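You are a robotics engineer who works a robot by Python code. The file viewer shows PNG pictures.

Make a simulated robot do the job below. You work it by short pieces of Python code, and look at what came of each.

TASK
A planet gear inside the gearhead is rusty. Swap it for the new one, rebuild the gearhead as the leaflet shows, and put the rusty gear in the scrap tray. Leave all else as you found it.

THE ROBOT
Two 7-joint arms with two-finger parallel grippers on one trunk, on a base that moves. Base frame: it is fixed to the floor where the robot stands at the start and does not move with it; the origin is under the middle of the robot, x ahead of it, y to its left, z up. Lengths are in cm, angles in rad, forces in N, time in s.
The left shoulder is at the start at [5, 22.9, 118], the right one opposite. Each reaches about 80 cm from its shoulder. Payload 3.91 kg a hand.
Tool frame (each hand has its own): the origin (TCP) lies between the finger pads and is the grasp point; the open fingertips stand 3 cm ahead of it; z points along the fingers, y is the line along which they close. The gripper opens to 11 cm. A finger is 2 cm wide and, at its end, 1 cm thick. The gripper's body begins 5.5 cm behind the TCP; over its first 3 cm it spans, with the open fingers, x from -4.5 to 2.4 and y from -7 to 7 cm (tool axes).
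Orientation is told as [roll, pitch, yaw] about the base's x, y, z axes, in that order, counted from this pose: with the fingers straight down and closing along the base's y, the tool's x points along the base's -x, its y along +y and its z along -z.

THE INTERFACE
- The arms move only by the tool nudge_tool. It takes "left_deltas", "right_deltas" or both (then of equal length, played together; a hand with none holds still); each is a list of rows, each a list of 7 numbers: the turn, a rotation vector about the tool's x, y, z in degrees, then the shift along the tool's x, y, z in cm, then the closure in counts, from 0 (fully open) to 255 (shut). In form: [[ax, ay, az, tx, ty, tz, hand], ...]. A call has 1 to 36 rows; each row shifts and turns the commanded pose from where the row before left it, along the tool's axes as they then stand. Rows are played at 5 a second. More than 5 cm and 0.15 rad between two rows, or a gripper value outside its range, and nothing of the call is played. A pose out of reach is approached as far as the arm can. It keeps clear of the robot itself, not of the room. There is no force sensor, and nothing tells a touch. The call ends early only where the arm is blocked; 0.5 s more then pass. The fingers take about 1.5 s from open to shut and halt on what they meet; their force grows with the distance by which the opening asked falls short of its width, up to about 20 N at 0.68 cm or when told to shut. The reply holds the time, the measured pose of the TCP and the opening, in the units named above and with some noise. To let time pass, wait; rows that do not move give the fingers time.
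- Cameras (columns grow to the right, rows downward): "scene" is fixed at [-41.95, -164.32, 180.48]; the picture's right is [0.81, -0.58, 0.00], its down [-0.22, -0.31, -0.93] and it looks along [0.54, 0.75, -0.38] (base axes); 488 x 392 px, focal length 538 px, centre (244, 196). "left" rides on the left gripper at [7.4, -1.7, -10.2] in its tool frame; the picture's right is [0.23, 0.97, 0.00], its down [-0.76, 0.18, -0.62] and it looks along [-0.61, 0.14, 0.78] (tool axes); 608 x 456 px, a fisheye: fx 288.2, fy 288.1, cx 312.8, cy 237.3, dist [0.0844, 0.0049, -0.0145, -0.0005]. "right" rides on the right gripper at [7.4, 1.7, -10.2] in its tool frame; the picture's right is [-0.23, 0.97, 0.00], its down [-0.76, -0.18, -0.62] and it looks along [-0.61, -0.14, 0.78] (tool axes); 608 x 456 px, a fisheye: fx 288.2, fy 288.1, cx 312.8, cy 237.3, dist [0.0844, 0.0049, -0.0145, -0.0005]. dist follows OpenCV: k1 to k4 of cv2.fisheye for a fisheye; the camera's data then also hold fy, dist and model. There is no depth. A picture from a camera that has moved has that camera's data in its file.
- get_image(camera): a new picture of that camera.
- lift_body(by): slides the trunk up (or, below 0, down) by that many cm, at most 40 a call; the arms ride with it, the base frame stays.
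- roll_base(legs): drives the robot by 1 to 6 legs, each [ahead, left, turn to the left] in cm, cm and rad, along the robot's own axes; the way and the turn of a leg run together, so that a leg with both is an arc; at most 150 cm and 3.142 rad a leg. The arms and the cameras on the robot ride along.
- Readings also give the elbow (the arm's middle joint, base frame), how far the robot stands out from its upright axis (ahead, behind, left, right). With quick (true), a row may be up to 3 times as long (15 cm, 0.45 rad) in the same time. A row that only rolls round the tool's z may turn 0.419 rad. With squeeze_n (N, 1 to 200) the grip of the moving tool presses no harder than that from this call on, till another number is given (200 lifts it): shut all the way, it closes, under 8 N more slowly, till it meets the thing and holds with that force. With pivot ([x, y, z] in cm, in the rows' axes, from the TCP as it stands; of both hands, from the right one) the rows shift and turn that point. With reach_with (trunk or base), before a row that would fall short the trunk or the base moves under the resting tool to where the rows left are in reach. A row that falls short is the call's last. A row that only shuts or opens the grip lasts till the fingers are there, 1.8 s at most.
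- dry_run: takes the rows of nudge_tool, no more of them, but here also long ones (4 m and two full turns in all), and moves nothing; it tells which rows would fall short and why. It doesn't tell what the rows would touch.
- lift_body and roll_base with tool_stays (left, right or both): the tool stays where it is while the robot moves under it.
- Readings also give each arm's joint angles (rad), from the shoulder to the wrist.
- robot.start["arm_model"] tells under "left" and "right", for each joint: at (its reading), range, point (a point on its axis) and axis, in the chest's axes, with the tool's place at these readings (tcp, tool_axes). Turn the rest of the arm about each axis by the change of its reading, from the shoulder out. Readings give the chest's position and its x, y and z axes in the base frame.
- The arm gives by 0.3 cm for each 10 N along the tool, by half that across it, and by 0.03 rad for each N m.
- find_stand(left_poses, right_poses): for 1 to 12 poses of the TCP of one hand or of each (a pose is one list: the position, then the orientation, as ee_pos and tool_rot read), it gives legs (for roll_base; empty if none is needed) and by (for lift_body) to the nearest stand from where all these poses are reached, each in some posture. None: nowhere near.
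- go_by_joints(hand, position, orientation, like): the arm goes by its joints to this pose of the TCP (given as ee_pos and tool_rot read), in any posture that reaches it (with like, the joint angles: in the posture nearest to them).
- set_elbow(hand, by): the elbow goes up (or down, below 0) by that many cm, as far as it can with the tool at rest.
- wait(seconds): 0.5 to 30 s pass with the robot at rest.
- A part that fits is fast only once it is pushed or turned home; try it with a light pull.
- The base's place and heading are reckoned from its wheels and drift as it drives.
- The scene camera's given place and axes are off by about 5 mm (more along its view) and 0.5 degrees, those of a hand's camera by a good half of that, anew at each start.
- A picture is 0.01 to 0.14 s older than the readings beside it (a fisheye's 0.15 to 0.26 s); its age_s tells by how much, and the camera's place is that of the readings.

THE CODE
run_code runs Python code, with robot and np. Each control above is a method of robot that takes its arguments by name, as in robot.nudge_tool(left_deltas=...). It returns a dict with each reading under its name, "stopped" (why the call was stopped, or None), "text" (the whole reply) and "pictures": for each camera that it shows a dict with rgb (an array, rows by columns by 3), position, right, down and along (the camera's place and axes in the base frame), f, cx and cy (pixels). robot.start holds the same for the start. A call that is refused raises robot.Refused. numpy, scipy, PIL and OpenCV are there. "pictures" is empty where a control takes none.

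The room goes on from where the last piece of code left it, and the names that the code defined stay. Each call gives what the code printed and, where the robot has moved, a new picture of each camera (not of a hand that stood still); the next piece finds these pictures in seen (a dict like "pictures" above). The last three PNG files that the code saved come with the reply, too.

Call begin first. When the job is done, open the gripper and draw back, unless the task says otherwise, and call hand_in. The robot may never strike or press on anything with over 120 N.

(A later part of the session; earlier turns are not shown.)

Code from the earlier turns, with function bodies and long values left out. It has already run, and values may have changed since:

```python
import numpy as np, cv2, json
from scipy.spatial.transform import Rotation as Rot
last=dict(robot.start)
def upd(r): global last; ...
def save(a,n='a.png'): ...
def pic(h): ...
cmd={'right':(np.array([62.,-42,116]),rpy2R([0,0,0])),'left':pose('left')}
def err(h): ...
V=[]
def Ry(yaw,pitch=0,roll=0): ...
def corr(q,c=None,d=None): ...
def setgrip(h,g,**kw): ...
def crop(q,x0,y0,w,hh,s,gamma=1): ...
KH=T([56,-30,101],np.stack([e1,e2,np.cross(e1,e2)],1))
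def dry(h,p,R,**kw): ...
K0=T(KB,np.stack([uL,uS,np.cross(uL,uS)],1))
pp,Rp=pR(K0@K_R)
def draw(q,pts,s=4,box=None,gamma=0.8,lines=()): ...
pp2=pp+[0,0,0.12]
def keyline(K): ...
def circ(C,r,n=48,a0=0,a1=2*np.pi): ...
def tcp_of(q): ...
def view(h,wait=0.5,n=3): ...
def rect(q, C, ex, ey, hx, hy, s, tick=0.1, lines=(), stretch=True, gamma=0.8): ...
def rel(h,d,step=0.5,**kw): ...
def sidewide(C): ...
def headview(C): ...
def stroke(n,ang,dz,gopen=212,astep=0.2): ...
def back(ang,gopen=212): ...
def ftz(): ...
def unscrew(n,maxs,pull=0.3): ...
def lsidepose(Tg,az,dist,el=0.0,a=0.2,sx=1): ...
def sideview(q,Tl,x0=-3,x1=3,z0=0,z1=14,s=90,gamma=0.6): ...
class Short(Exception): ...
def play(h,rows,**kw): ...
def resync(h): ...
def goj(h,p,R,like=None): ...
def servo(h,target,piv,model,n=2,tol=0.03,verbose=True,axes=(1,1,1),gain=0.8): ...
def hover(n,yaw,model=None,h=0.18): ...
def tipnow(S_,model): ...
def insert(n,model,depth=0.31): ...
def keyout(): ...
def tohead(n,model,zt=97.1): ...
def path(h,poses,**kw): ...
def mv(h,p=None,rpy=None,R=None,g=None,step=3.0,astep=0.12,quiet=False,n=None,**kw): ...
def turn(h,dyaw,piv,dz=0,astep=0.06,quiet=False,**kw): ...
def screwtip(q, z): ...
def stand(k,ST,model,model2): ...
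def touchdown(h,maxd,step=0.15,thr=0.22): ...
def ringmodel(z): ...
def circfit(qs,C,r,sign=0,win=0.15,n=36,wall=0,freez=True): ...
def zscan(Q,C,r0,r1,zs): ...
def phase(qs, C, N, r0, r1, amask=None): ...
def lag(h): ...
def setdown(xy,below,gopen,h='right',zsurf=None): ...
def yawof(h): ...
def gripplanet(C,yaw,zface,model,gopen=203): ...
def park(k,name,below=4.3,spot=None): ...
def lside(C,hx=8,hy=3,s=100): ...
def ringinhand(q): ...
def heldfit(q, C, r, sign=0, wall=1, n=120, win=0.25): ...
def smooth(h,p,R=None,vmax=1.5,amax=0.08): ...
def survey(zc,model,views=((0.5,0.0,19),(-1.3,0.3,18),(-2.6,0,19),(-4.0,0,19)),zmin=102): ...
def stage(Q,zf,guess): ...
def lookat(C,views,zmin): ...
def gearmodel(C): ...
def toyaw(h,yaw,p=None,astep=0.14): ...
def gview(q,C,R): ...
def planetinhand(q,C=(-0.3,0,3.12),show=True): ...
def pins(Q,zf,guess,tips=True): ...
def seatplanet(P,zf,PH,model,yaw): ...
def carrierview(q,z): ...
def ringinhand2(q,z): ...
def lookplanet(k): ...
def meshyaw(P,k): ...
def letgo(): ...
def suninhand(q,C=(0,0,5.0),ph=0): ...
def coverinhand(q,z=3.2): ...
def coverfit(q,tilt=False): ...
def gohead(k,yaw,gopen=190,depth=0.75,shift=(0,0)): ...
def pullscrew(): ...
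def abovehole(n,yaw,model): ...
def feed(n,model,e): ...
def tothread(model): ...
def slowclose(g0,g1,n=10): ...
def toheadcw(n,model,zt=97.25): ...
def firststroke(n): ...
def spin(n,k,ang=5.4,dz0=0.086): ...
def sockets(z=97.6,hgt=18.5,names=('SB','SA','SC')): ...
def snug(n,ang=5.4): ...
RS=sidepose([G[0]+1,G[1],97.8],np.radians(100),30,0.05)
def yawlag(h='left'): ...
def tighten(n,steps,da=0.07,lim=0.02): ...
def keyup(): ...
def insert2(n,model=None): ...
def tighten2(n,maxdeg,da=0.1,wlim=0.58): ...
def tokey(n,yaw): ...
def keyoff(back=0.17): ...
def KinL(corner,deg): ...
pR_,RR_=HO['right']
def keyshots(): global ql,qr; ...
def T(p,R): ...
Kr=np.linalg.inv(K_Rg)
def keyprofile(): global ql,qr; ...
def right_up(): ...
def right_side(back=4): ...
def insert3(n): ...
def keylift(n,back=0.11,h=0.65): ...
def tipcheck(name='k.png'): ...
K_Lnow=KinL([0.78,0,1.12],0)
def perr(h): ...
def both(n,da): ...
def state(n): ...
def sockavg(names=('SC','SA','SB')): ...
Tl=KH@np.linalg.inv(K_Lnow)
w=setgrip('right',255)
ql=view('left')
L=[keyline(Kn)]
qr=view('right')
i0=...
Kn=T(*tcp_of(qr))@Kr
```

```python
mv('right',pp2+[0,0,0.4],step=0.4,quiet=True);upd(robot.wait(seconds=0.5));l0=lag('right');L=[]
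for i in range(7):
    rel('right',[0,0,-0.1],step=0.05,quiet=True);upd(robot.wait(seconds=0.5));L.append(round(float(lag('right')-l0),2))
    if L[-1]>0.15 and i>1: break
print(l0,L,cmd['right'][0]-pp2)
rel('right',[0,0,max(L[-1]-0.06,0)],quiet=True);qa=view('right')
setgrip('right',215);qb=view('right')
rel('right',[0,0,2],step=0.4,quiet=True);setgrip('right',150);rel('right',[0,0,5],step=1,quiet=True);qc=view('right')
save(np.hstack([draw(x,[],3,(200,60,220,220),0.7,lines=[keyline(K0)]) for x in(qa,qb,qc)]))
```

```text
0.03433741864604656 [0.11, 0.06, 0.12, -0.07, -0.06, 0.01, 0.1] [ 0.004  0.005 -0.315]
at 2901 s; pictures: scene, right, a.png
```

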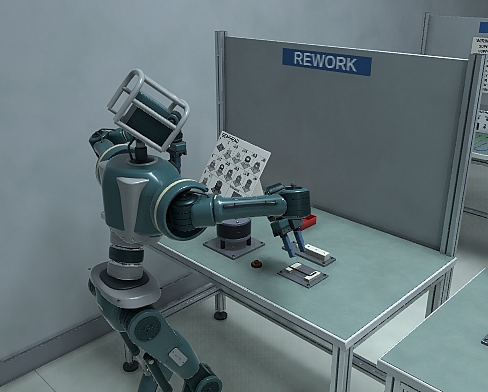

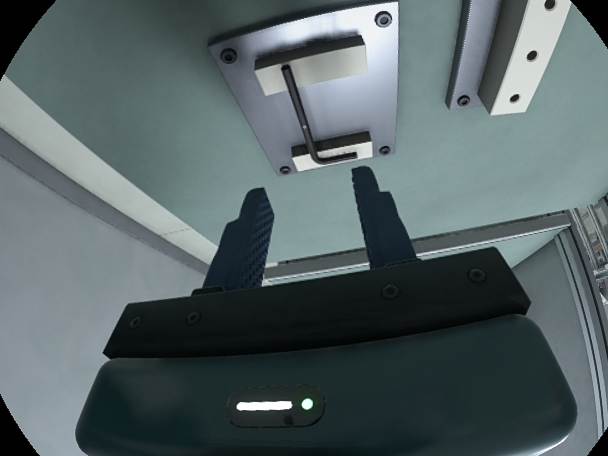

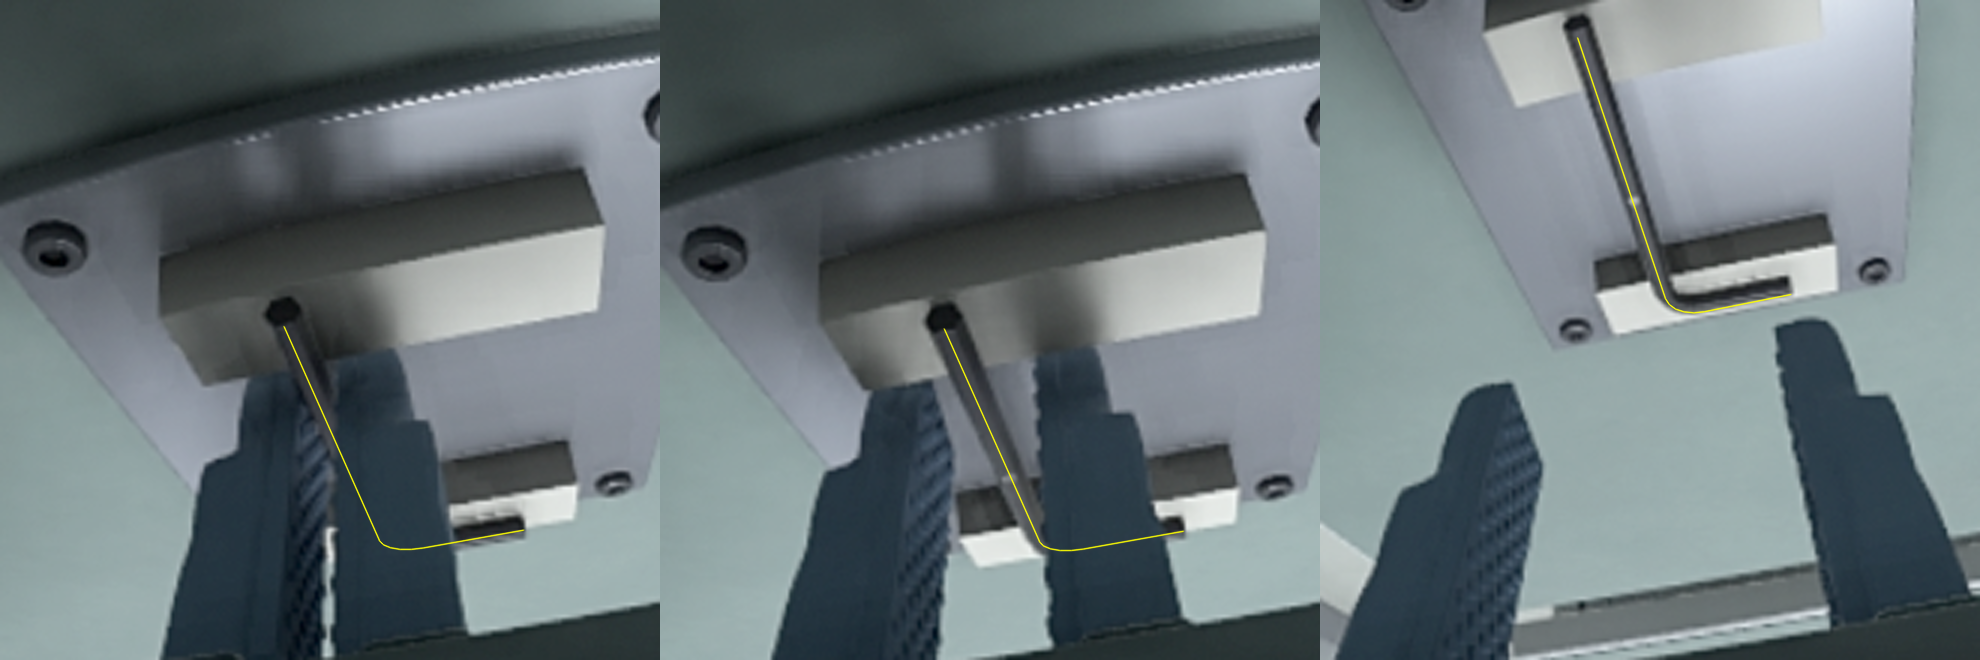

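```python
mv('right',[66,-38,104],step=2,quiet=True)
mv('right',[74,-30,108],R=Ry(-1.0),step=2,astep=0.1,quiet=True)
print(last['text'][:1500])
for R in (Ry(0.4,0.5),Ry(0.4,-0.5)): print(R[:,2])
print(robot.find_stand(right_poses=[[94,-11,90,0,0,0.4]])['text'])
print(robot.find_stand(left_poses=[[94,-9,90,0,0,0]])['text'])
```

```text
time: 2904.4
left_ee_pos: [56.02, 19.92, 109.87]
left_tool_rot: [0.001, -0.002, 0.001]
left_gripper_width: 2.37
left_joint angles: [1.665, 1.443, -1.304, 2.089, -1.377, 1.876, -2.459]
left_elbow: [32.73, 36.68, 119.46]
right_ee_pos: [73.97, -30.25, 108.09]
right_tool_rot: [0.004, 0.003, -1.005]
right_gripper_width: 4.58
right_joint angles: [1.824, 0.482, -1.681, 1.405, -1.351, 1.614, -1.225]
right_elbow: [54.16, -52.74, 125.1]
right joints allow a turn about the tool's z of: [4.538, -1.745]
trunk travel left (down, up): [-40.0, 10.3]
robot x, y, heading: [21.87, -16.85, -0.007]
stands out: [58.3, 29.5, 59.7, 42.0]
chest position: [21.67, -17.09, 118.36]
chest axes: [[1.0, -0.0034, 0.0001], [0.0034, 1.0, 0.0001], [-0.0001, -0.0001, 1.0]]
[-0.442 -0.187 -0.878]
[ 0.442  0.187 -0.878]
legs: [[0.0, 0.0, 1.571]]
by: -10.0
legs: [[0.0, 0.0, -1.047]]
by: -10.0
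at 2904 s; pictures: scene, right
```

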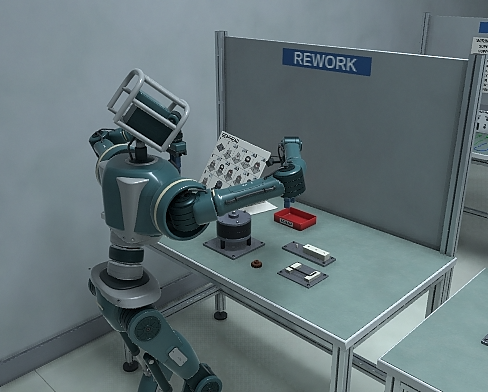

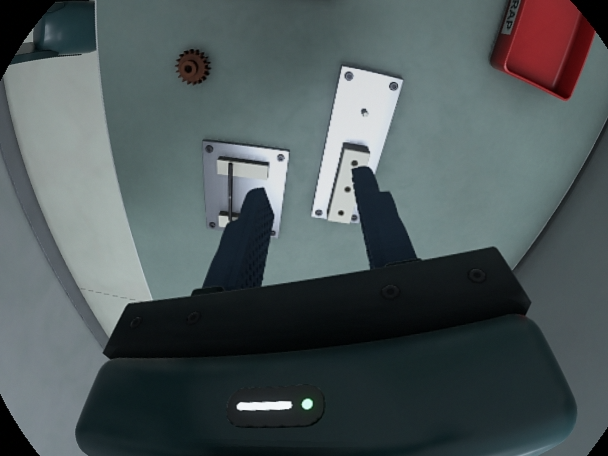

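```python
QT=[]
for p,R in(([84,-14,104],Ry(0.3,-0.55)),([86,-20,102],Ry(0.5,-0.6)),([80,-8,106],Ry(0.0,-0.5))):
    mv('right',p,R=R,step=2.5,astep=0.1,quiet=True);QT.append(view('right'))
save(np.hstack([rect(q,np.array([95,-10,88.0]),np.array([0,-1.,0]),np.array([-1.,0,0]),11,9,29,stretch=False,gamma=0.8) for q in QT]))
for pit in(-0.4,-0.55,-0.7,-0.85):
    print(pit,end=' ');R=Ry(0.4,pit);dry('right',np.array([94.5,-12,86.6])-R@np.array([0,0,2.6]),R)
```

```text
-0.4 right hand would fall short: row 6, 7, 8 (row 6: joint 2 at its end (1 is at the shoulder); short by 2.1 cm and 0.035 rad; no clear posture reaches the last pose from here; it does with the base 10.0 cm ahead and 0.0 to the left and the trunk moved by -15.0; with reach_with the robot looks for a place from which the rows are in reach)
-0.55 right hand would fall short: row 7, 8 (row 7: joint 2 at its end (1 is at the shoulder); short by 1.4 cm and 0.017 rad; no clear posture reaches the last pose from here; it does with the base 10.0 cm ahead and 0.0 to the left; with reach_with the robot looks for a place from which the rows are in reach)
-0.7 right hand would fall short: row 8 (row 8: joint 7 at its end (1 is at the shoulder); short by 0.3 cm and 0.0 rad; the last pose is in reach with the trunk moved by -5.0 cm; with reach_with the robot looks for a place from which the rows are in reach)
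-0.85 every row is in reach
at 2912 s; pictures: scene, right, a.png
```

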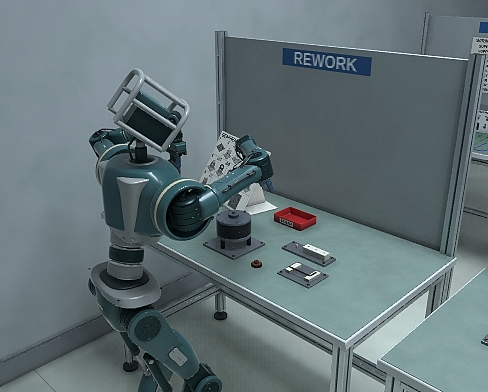

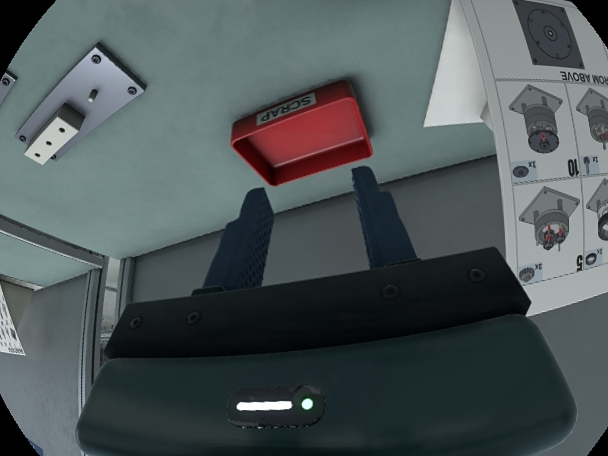

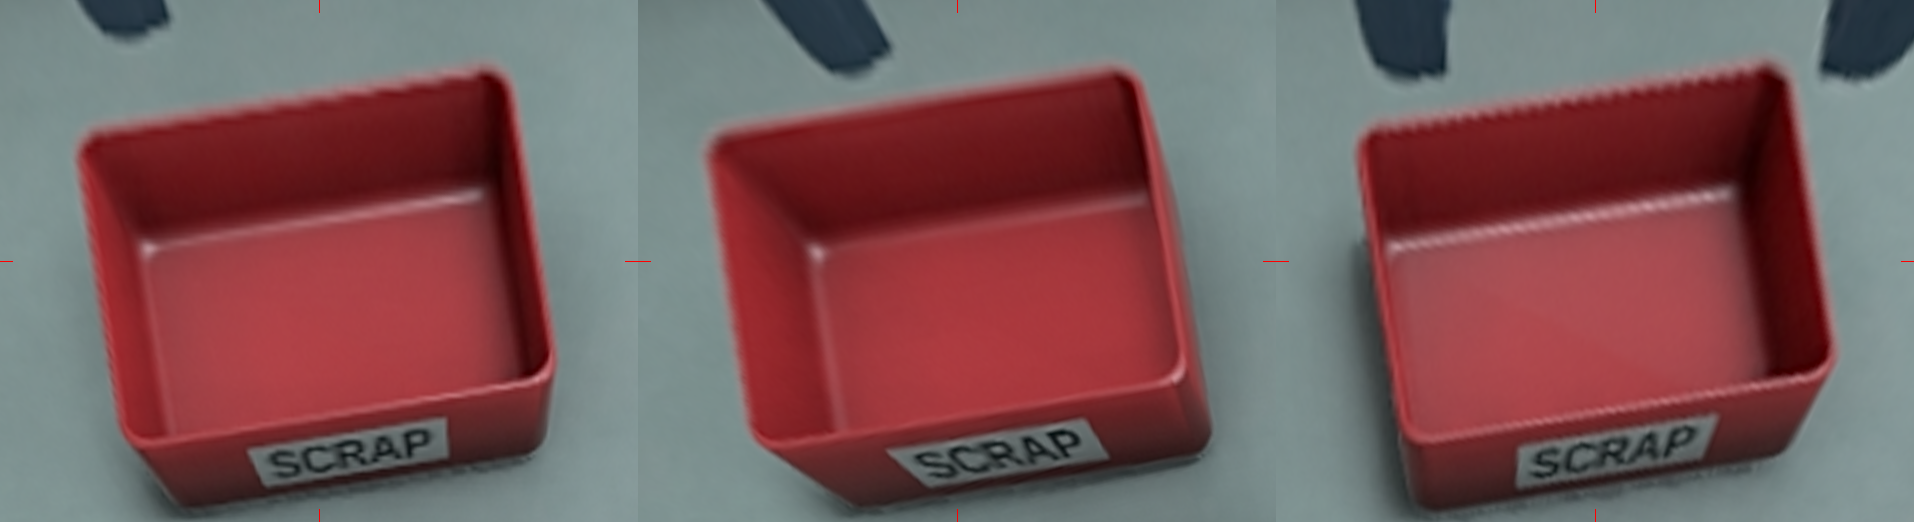

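```python
mv('right',[72,-28,108],R=Ry(-1.0),step=2.5,astep=0.1,quiet=True)
setgrip('right',196)
toyaw('right',-2.09,[60,-35,104])
CR=np.array([59.54,-29.8,86.32]);out=[]
for p in([57.5,-36,101],[60,-33,100]):
    mv('right',p,step=2,quiet=True);out.append(view('right'))
x,m=circfit(out,CR+[0,0,.88],0.475,1,0.25,36,freez=False);print(x,m);CR[:2]=x[:2]
save(np.hstack([rect(q,CR,np.array([0,-1.,0]),np.array([-1.,0,0]),3,3,70,lines=[circ(CR,1.475),circ(x[:3],0.475)]) for q in out]))
CORNER=np.array([-0.9,0,2.9])
for pit in(0.75,0.85):
    R=Ry(-2.09,pit);print(pit,'pick',end=' ');dry('right',CR+[0,0,0.3]-R@CORNER,R)
    R=Ry(-2.74,pit);print(pit,'tray',end=' ');dry('right',np.array([95,-11.5,86.8])-R@CORNER,R)
```

```text
[ 59.712 -29.754  87.2     0.448] 0.013832501704635958
0.75 pick every row is in reach
0.75 tray right hand would fall short: row 14 (row 14: the arm is stretched; short by 0.4 cm and 0.017 rad; the last pose is in reach with the trunk moved by -5.0 cm; with reach_with the robot looks for a place from which the rows are in reach)
0.85 pick every row is in reach
0.85 tray every row is in reach
at 2921 s; pictures: scene, right, a.png
```

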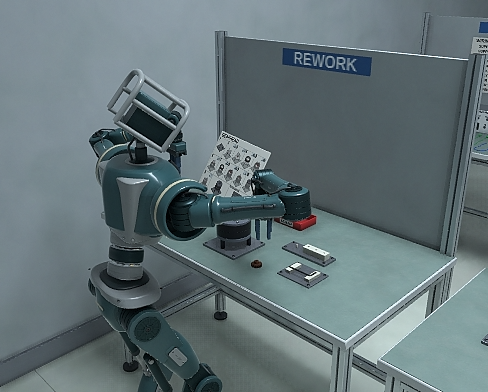

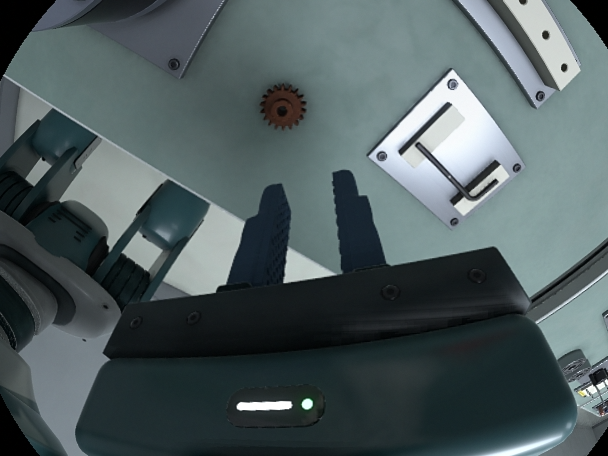

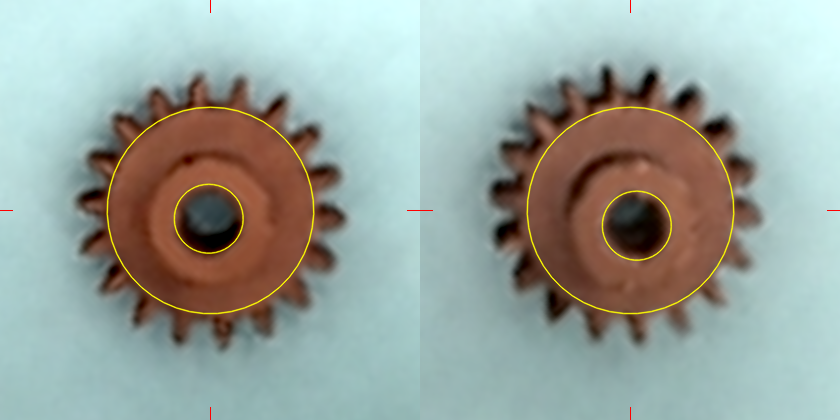

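```python
CN=np.array([-0.7,0,2.7]);Rg=Ry(-2.09,0.82);tg=CR+[0,0,0.42]
RMd=[(CR+[0,0,0.88],0.45,30,1,0.03,0)]
mv('right',tg+[0,0,9]-Rg@CN,R=Rg,step=2,astep=0.08,quiet=True)
mv('right',tg+[0,0,1.8]-Rg@CN,step=1.2,quiet=True)
q0,e=servo('right',tg+[0,0,1.8],CN,RMd,n=2,tol=0.06)
rel('right',[0,0,-1.8],step=0.25,quiet=True)
q1,e=servo('right',tg,CN,RMd,n=1,tol=0.07);print(err('right'),lag('right'))
save(np.hstack([draw(x,[],6,(250,130,120,120),0.7,lines=[circ(CR,1.475),circ(CR+[0,0,.88],.45)]) for x in(q0,q1)]))
```

```text
servo err [0.064 0.178 0.031]
servo err [ 0.07  -0.019 -0.088]
servo err [-0.008  0.032  0.031]
servo err [ 0.036 -0.015  0.04 ]
(array([-0.056, -0.009, -0.114]), array([-0.001, -0.003, -0.005])) -0.06540615382586168
at 2930 s; pictures: scene, right, a.png
```

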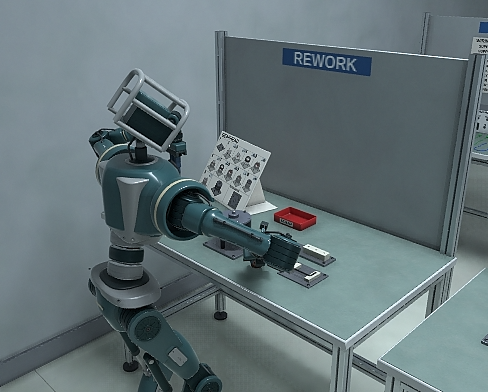

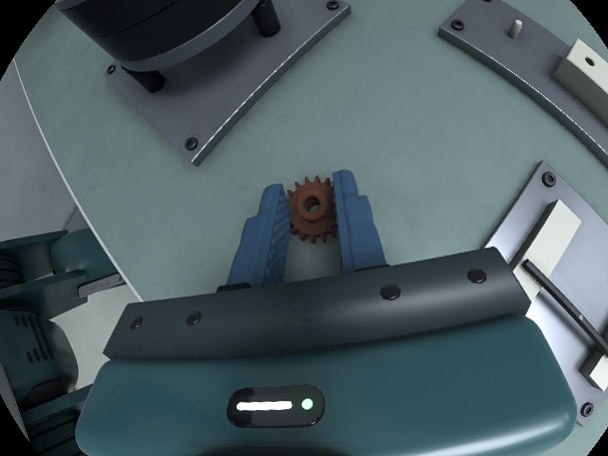

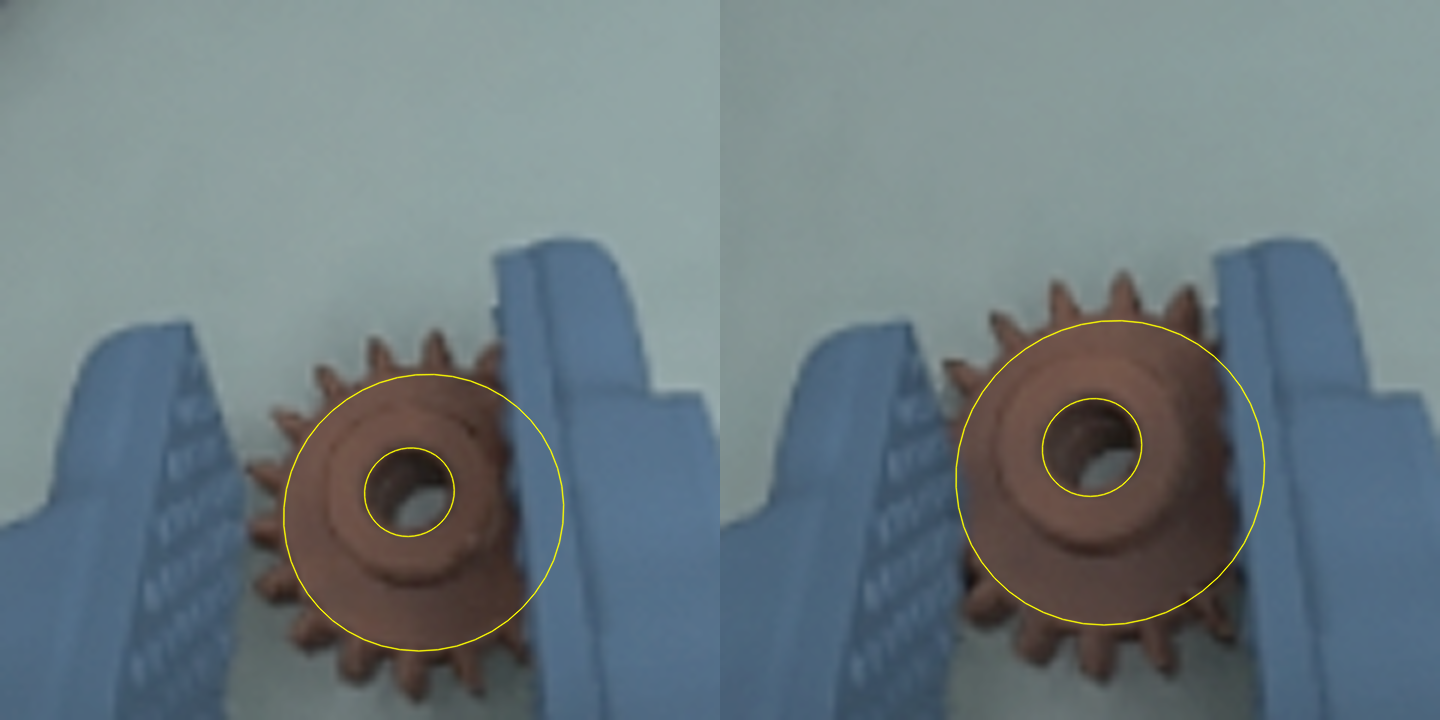

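```python
w=setgrip('right',255);print(w);assert 1.4<w<1.9
q0=view('right');zg=tcp_of(q0)[0][2]
rel('right',[0,0,0.8],step=0.15,quiet=True);q1=view('right');print(last['right_gripper_width'])
rel('right',[0,0,2.0],step=0.4,quiet=True);q2=view('right');print(last['right_gripper_width'])
save(np.hstack([crop(x,250,130,120,120,5,0.7) for x in(q0,q1,q2)]))
Rt=Ry(-2.74,0.82);TT=np.array([94.3,-11.5,86.74+0.2])
dry('right',TT+[0,0,6]-Rt@CN,Rt);dry('right',TT+[0,0,-0.5]-Rt@CN,Rt)
```

```text
1.62
1.62
1.62
every row is in reach
every row is in reach
at 2936 s; pictures: scene, right, a.png
```

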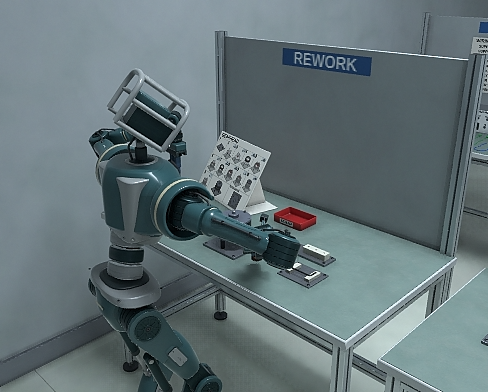

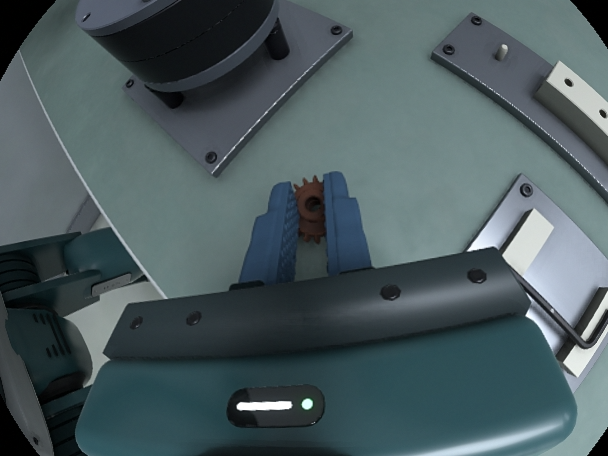

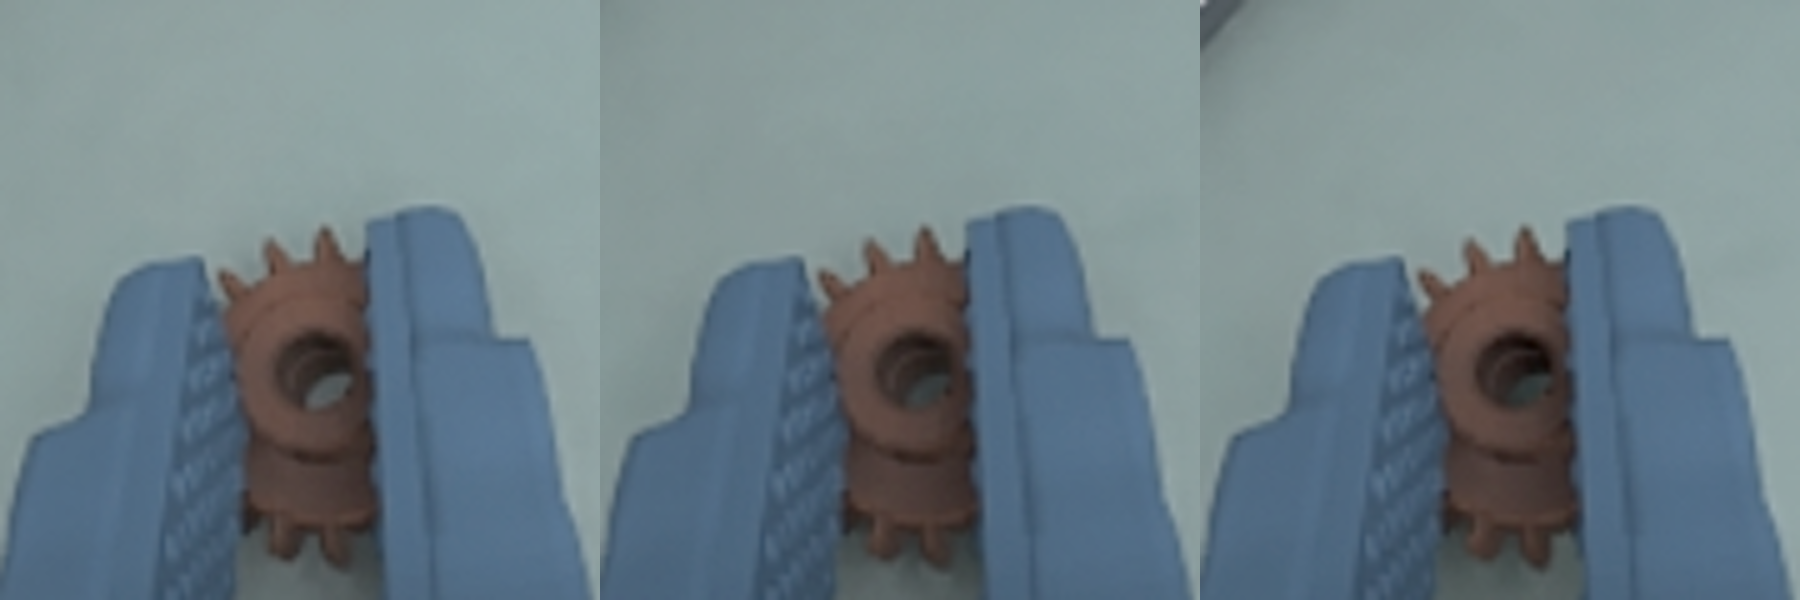

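```python
smooth('right',np.array([60,-31,97])-Rg@CN,None,vmax=1.5)
R1=Ry(-2.4,0.82);smooth('right',np.array([80,-27,97])-R1@CN,R1,vmax=1.8)
smooth('right',TT+[0,0,6]-Rt@CN,Rt,vmax=1.5)
q=view('right');print(last['right_gripper_width'],err('right'),last['right_elbow'],last['right_joint angles'])
save(draw(q,[],2,(140,40,340,260),0.8,lines=[circ([TT[0],TT[1],85.4],2.0),[[99.4,-1.7,88.2],[101.9,-16.6,88.2],[91.2,-18.2,88.2],[88.7,-3.4,88.2],[99.4,-1.7,88.2]]]))
```

```text
1.62 (array([ 0.087,  0.003, -0.061]), array([-0.003, -0.003, -0.   ])) [56.87, -35.9, 112.92] [1.391, -0.07, -1.604, 0.66, -2.068, 0.665, 0.552]
at 2947 s; pictures: scene, right, a.png
```

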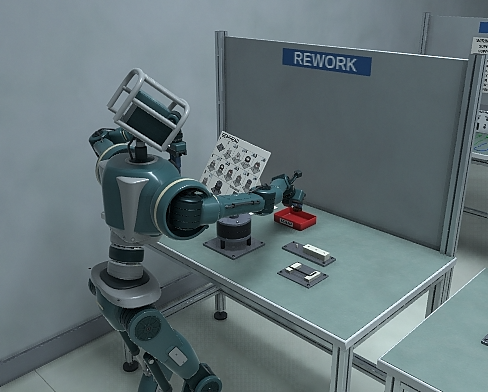

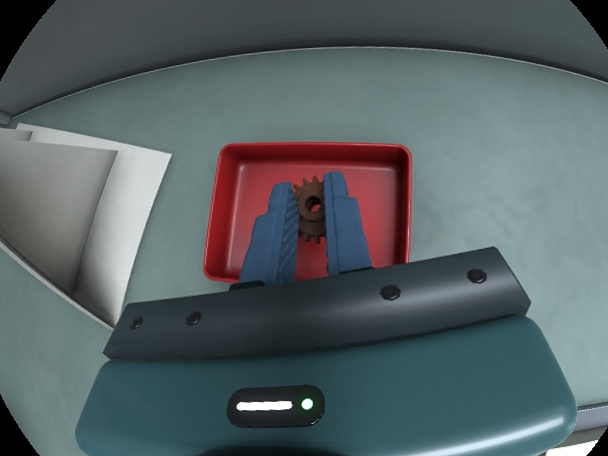

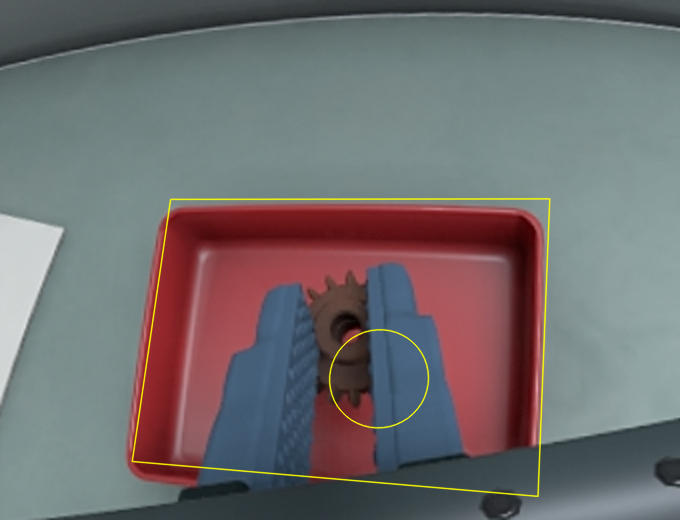

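```python
smooth('right',TT+[0,0,0.7]-Rt@CN,None,vmax=0.7);upd(robot.wait(seconds=0.5));l0=lag('right');L=[];tl=[]
for i in range(10):
    rel('right',[0,0,-0.12],step=0.06,quiet=True);upd(robot.wait(seconds=0.5));L.append(round(float(lag('right')),2));tl.append(crop(pic('right'),280,165,65,90,3,0.7))
    if L[-1]>0.17 and i>1: break
print(l0,L,(cmd['right'][0]+Rt@CN),last['right_gripper_width'])
save(np.hstack(tl))
```

```text
0.0656606517510454 [0.03, -0.05, 0.04, -0.03, 0.1, 0.15, 0.35] [ 94.281 -11.506  86.802] 1.62
at 2960 s; pictures: scene, right, a.png
```

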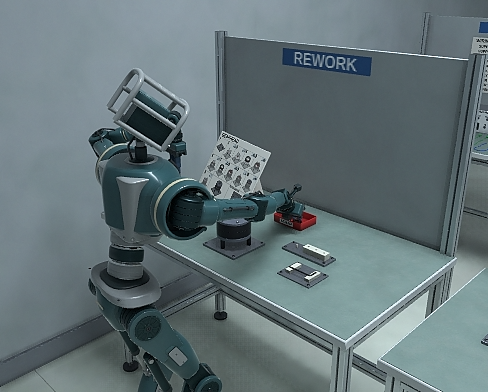

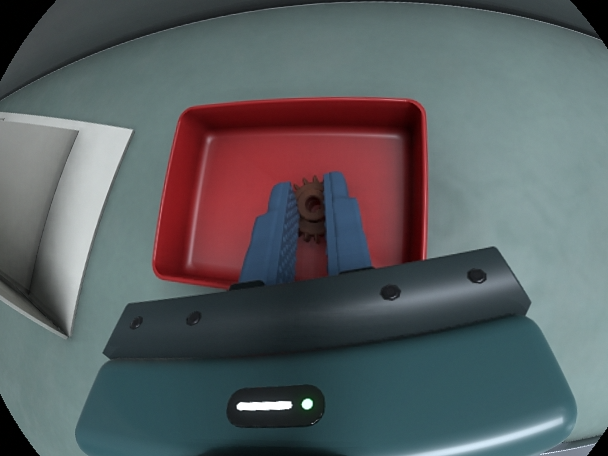

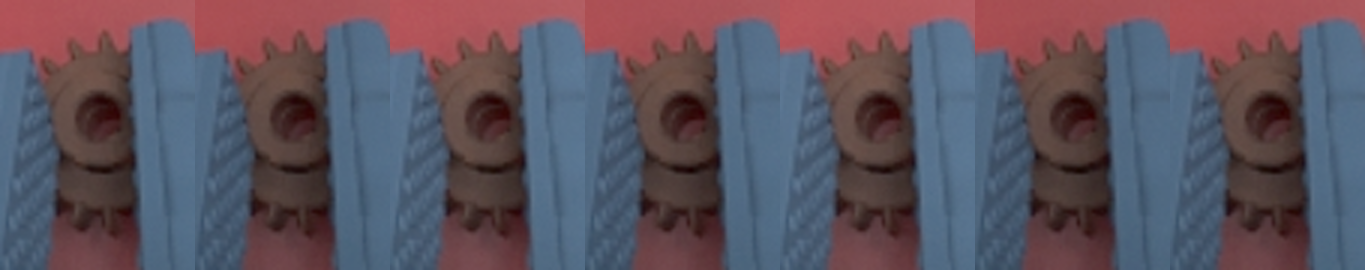

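```python
rel('right',[0,0,0.25],step=0.1,quiet=True)
print(setgrip('right',196))
rel('right',[0,0,1.5],step=0.3,quiet=True)
smooth('right',TT+[-1,-0.5,8]-Rt@CN,None,vmax=1.2);q=view('right')
smooth('right',np.array([84,-22,102])-Rt@CN,None,vmax=1.8)
mv('right',[70,-30,110],R=Ry(-1.9),step=2.5,astep=0.1,quiet=True)
save(crop(q,170,90,280,230,3.5,0.8))
setgrip('right',208)
SA1=sockavg()
```

```text
2.51
SC 57.8 [58.1  0.2 55.8 55.1  0. ]
SA 11.0 [13.9 13.9  7.3  9.3 10.5]
SB 29.5 [28.2 31.6 31.8 27.8 28.3]
at 2996 s; pictures: scene, right, a.png
```

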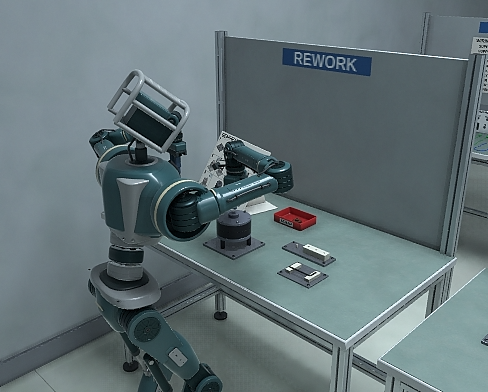

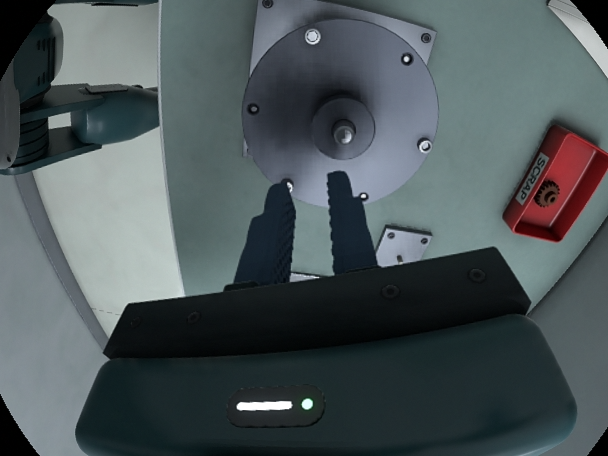

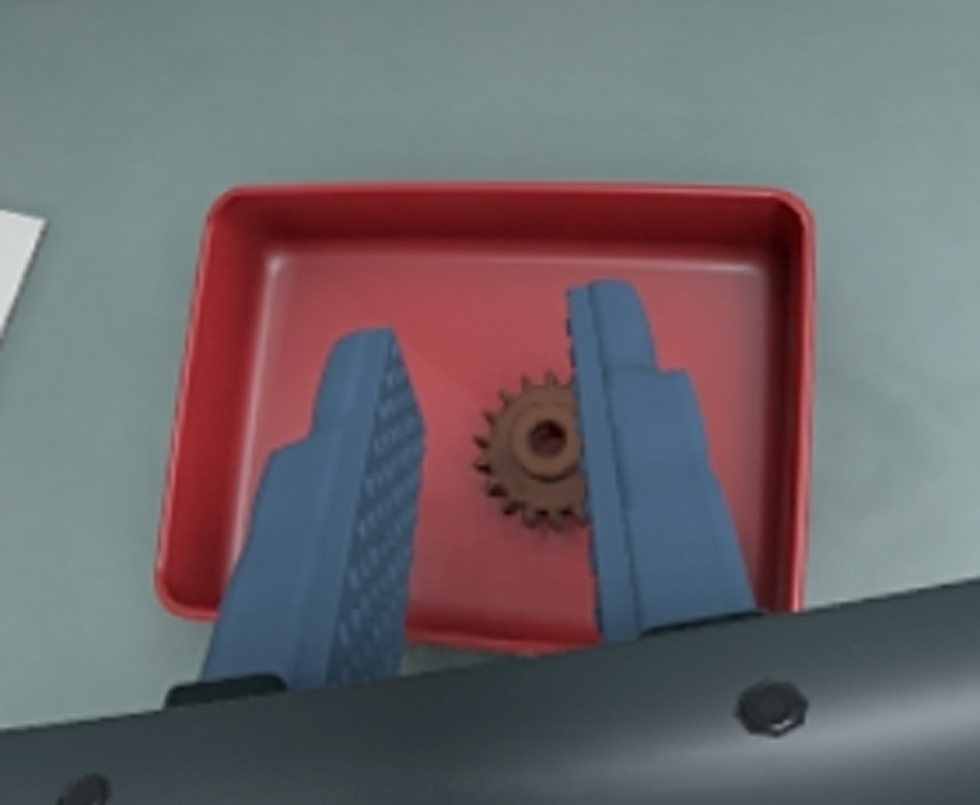

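```python
rel('right',[0,0,8],step=2,quiet=True)
toyaw('right',0,[54,-42,114]);setgrip('right',0)
mv('left',[52,20,114],step=2,quiet=True);setgrip('left',0)
upd(robot.wait(seconds=3))
s1=pic('scene');s0=robot.start['pictures']['scene']
a=np.hstack([cv2.resize(s['rgb'][120:330,180:380],None,fx=4.5,fy=4.5,interpolation=cv2.INTER_CUBIC) for s in(s0,s1)])
save(a);print(last['text'][:400])
```

```text
taken
at 3007 s; pictures: scene, right, left, a.png
```

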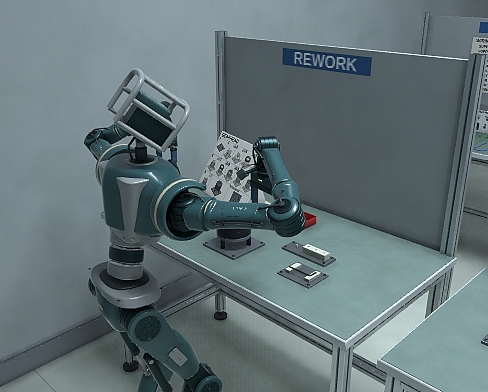

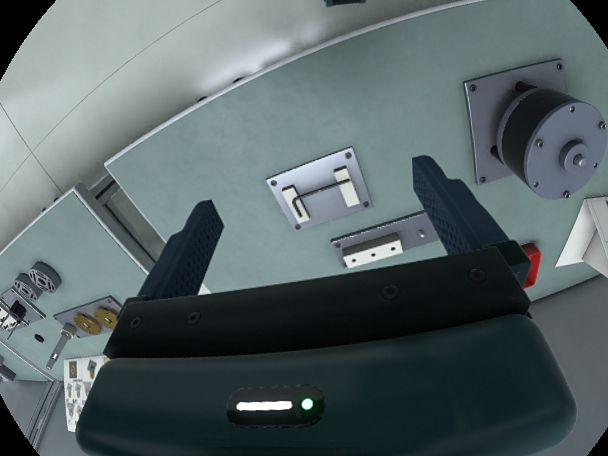

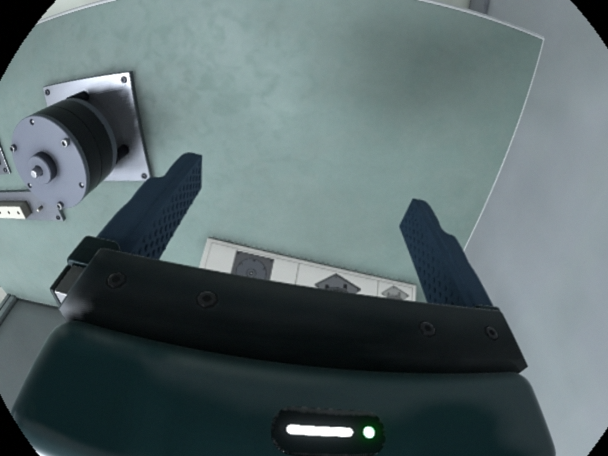

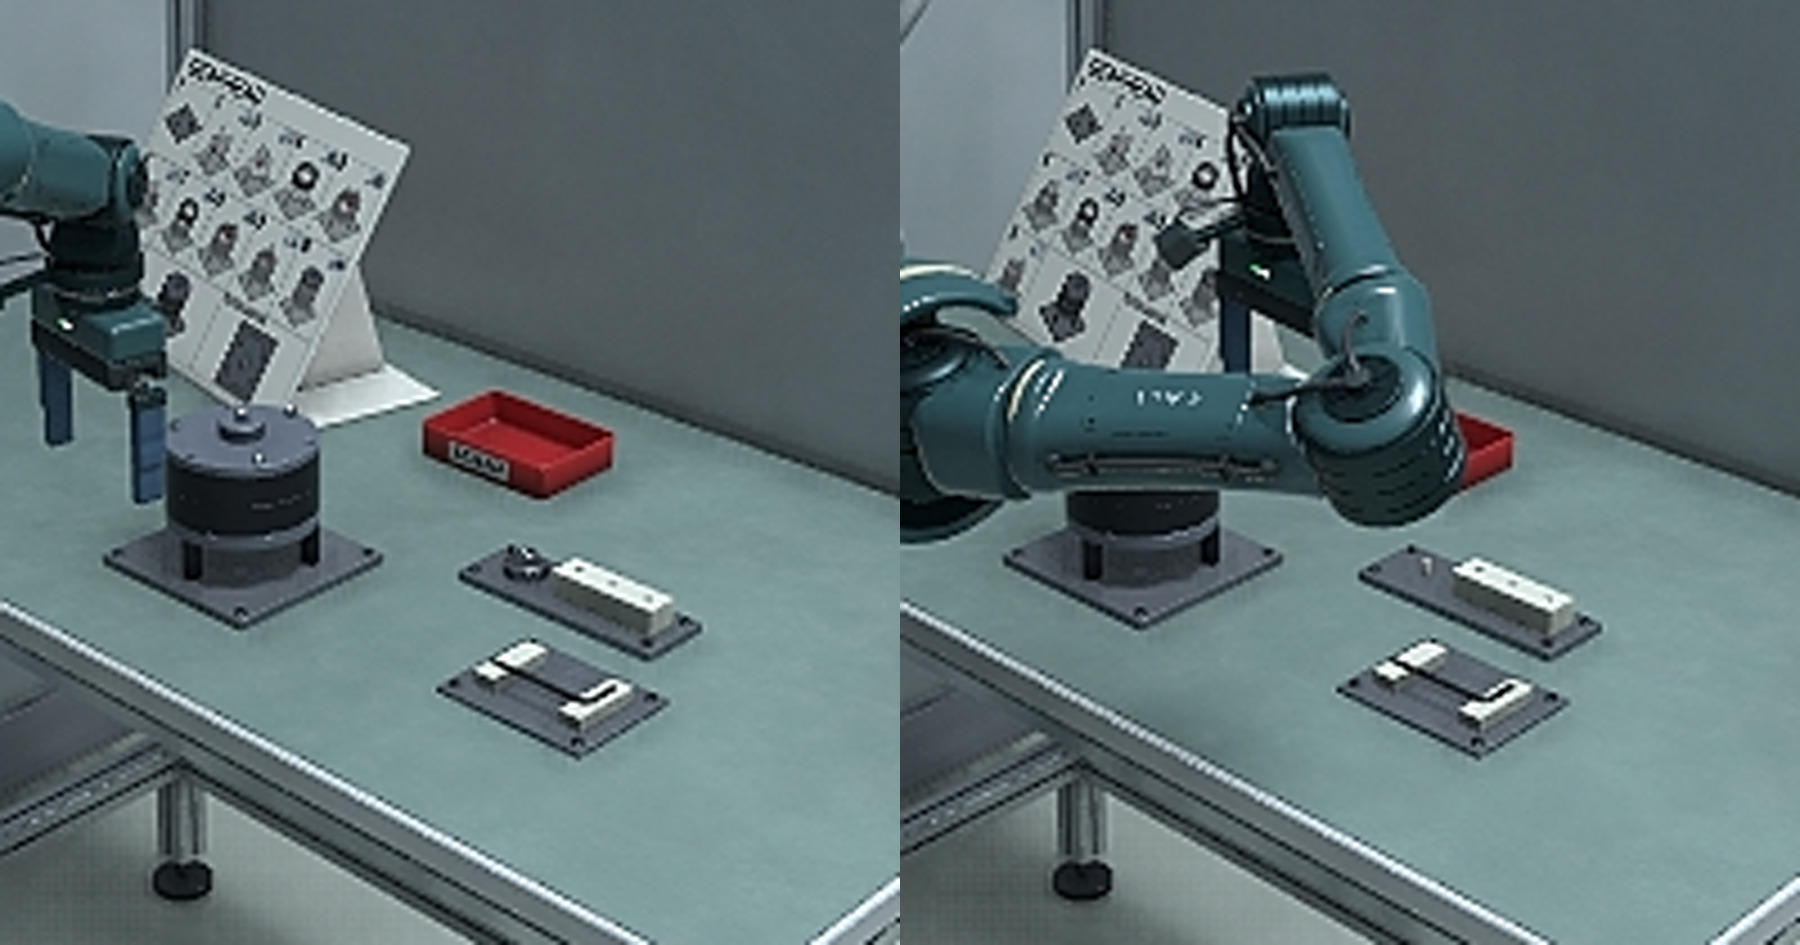

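```python
r=robot.roll_base(legs=[[-20,0,0]]);print(r['stopped'])
robot.wait(seconds=1)
s1=robot.get_image(camera='scene')['pictures']['scene']
save(np.hstack([cv2.resize(s['rgb'][120:330,180:380],None,fx=4.5,fy=4.5,interpolation=cv2.INTER_CUBIC) for s in(s0,s1)]))
```

```text
None
at 3010 s; pictures: scene, right, left, a.png
```

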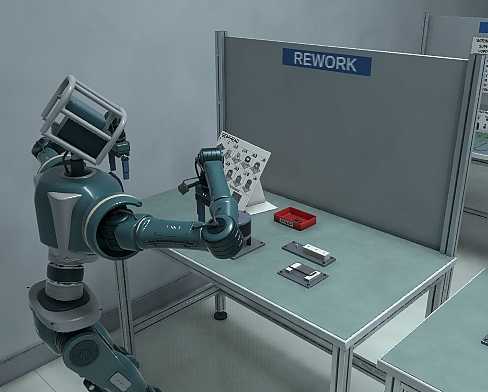

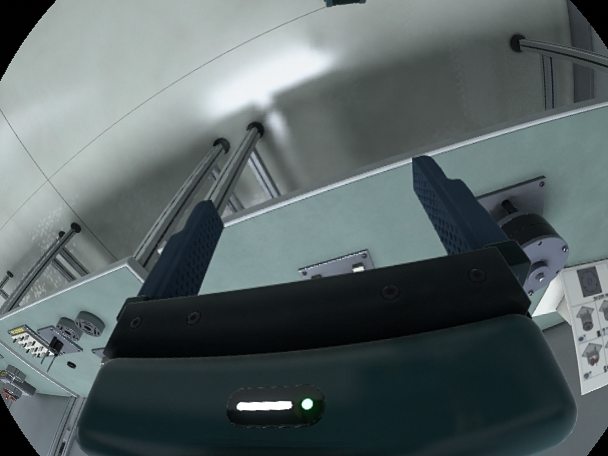

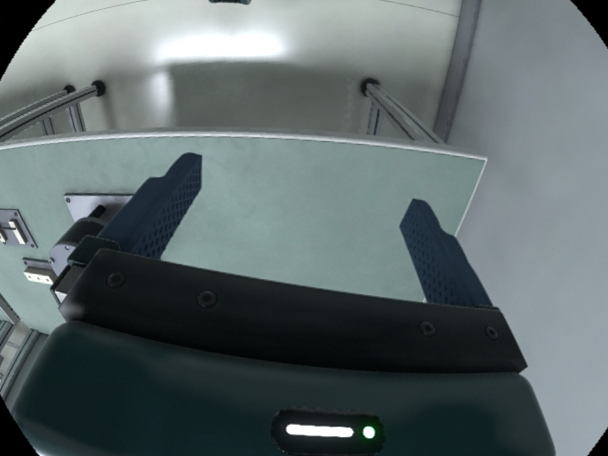

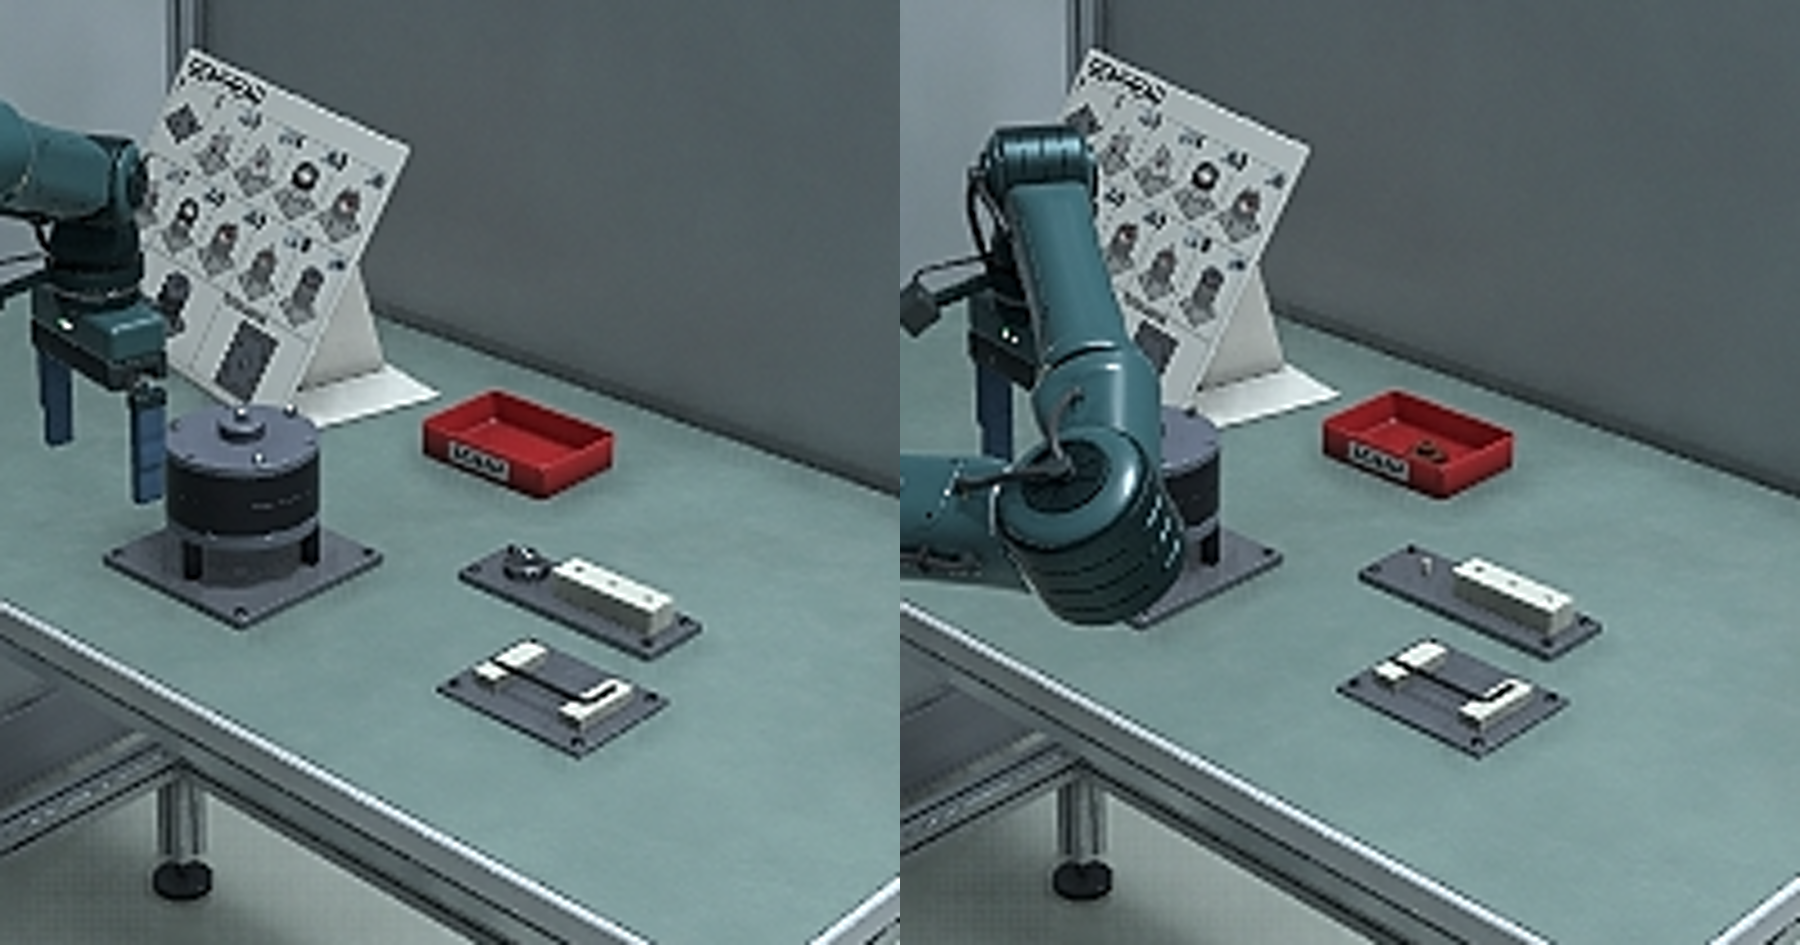

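Request:
hand_in()

```text
Handed in.
```

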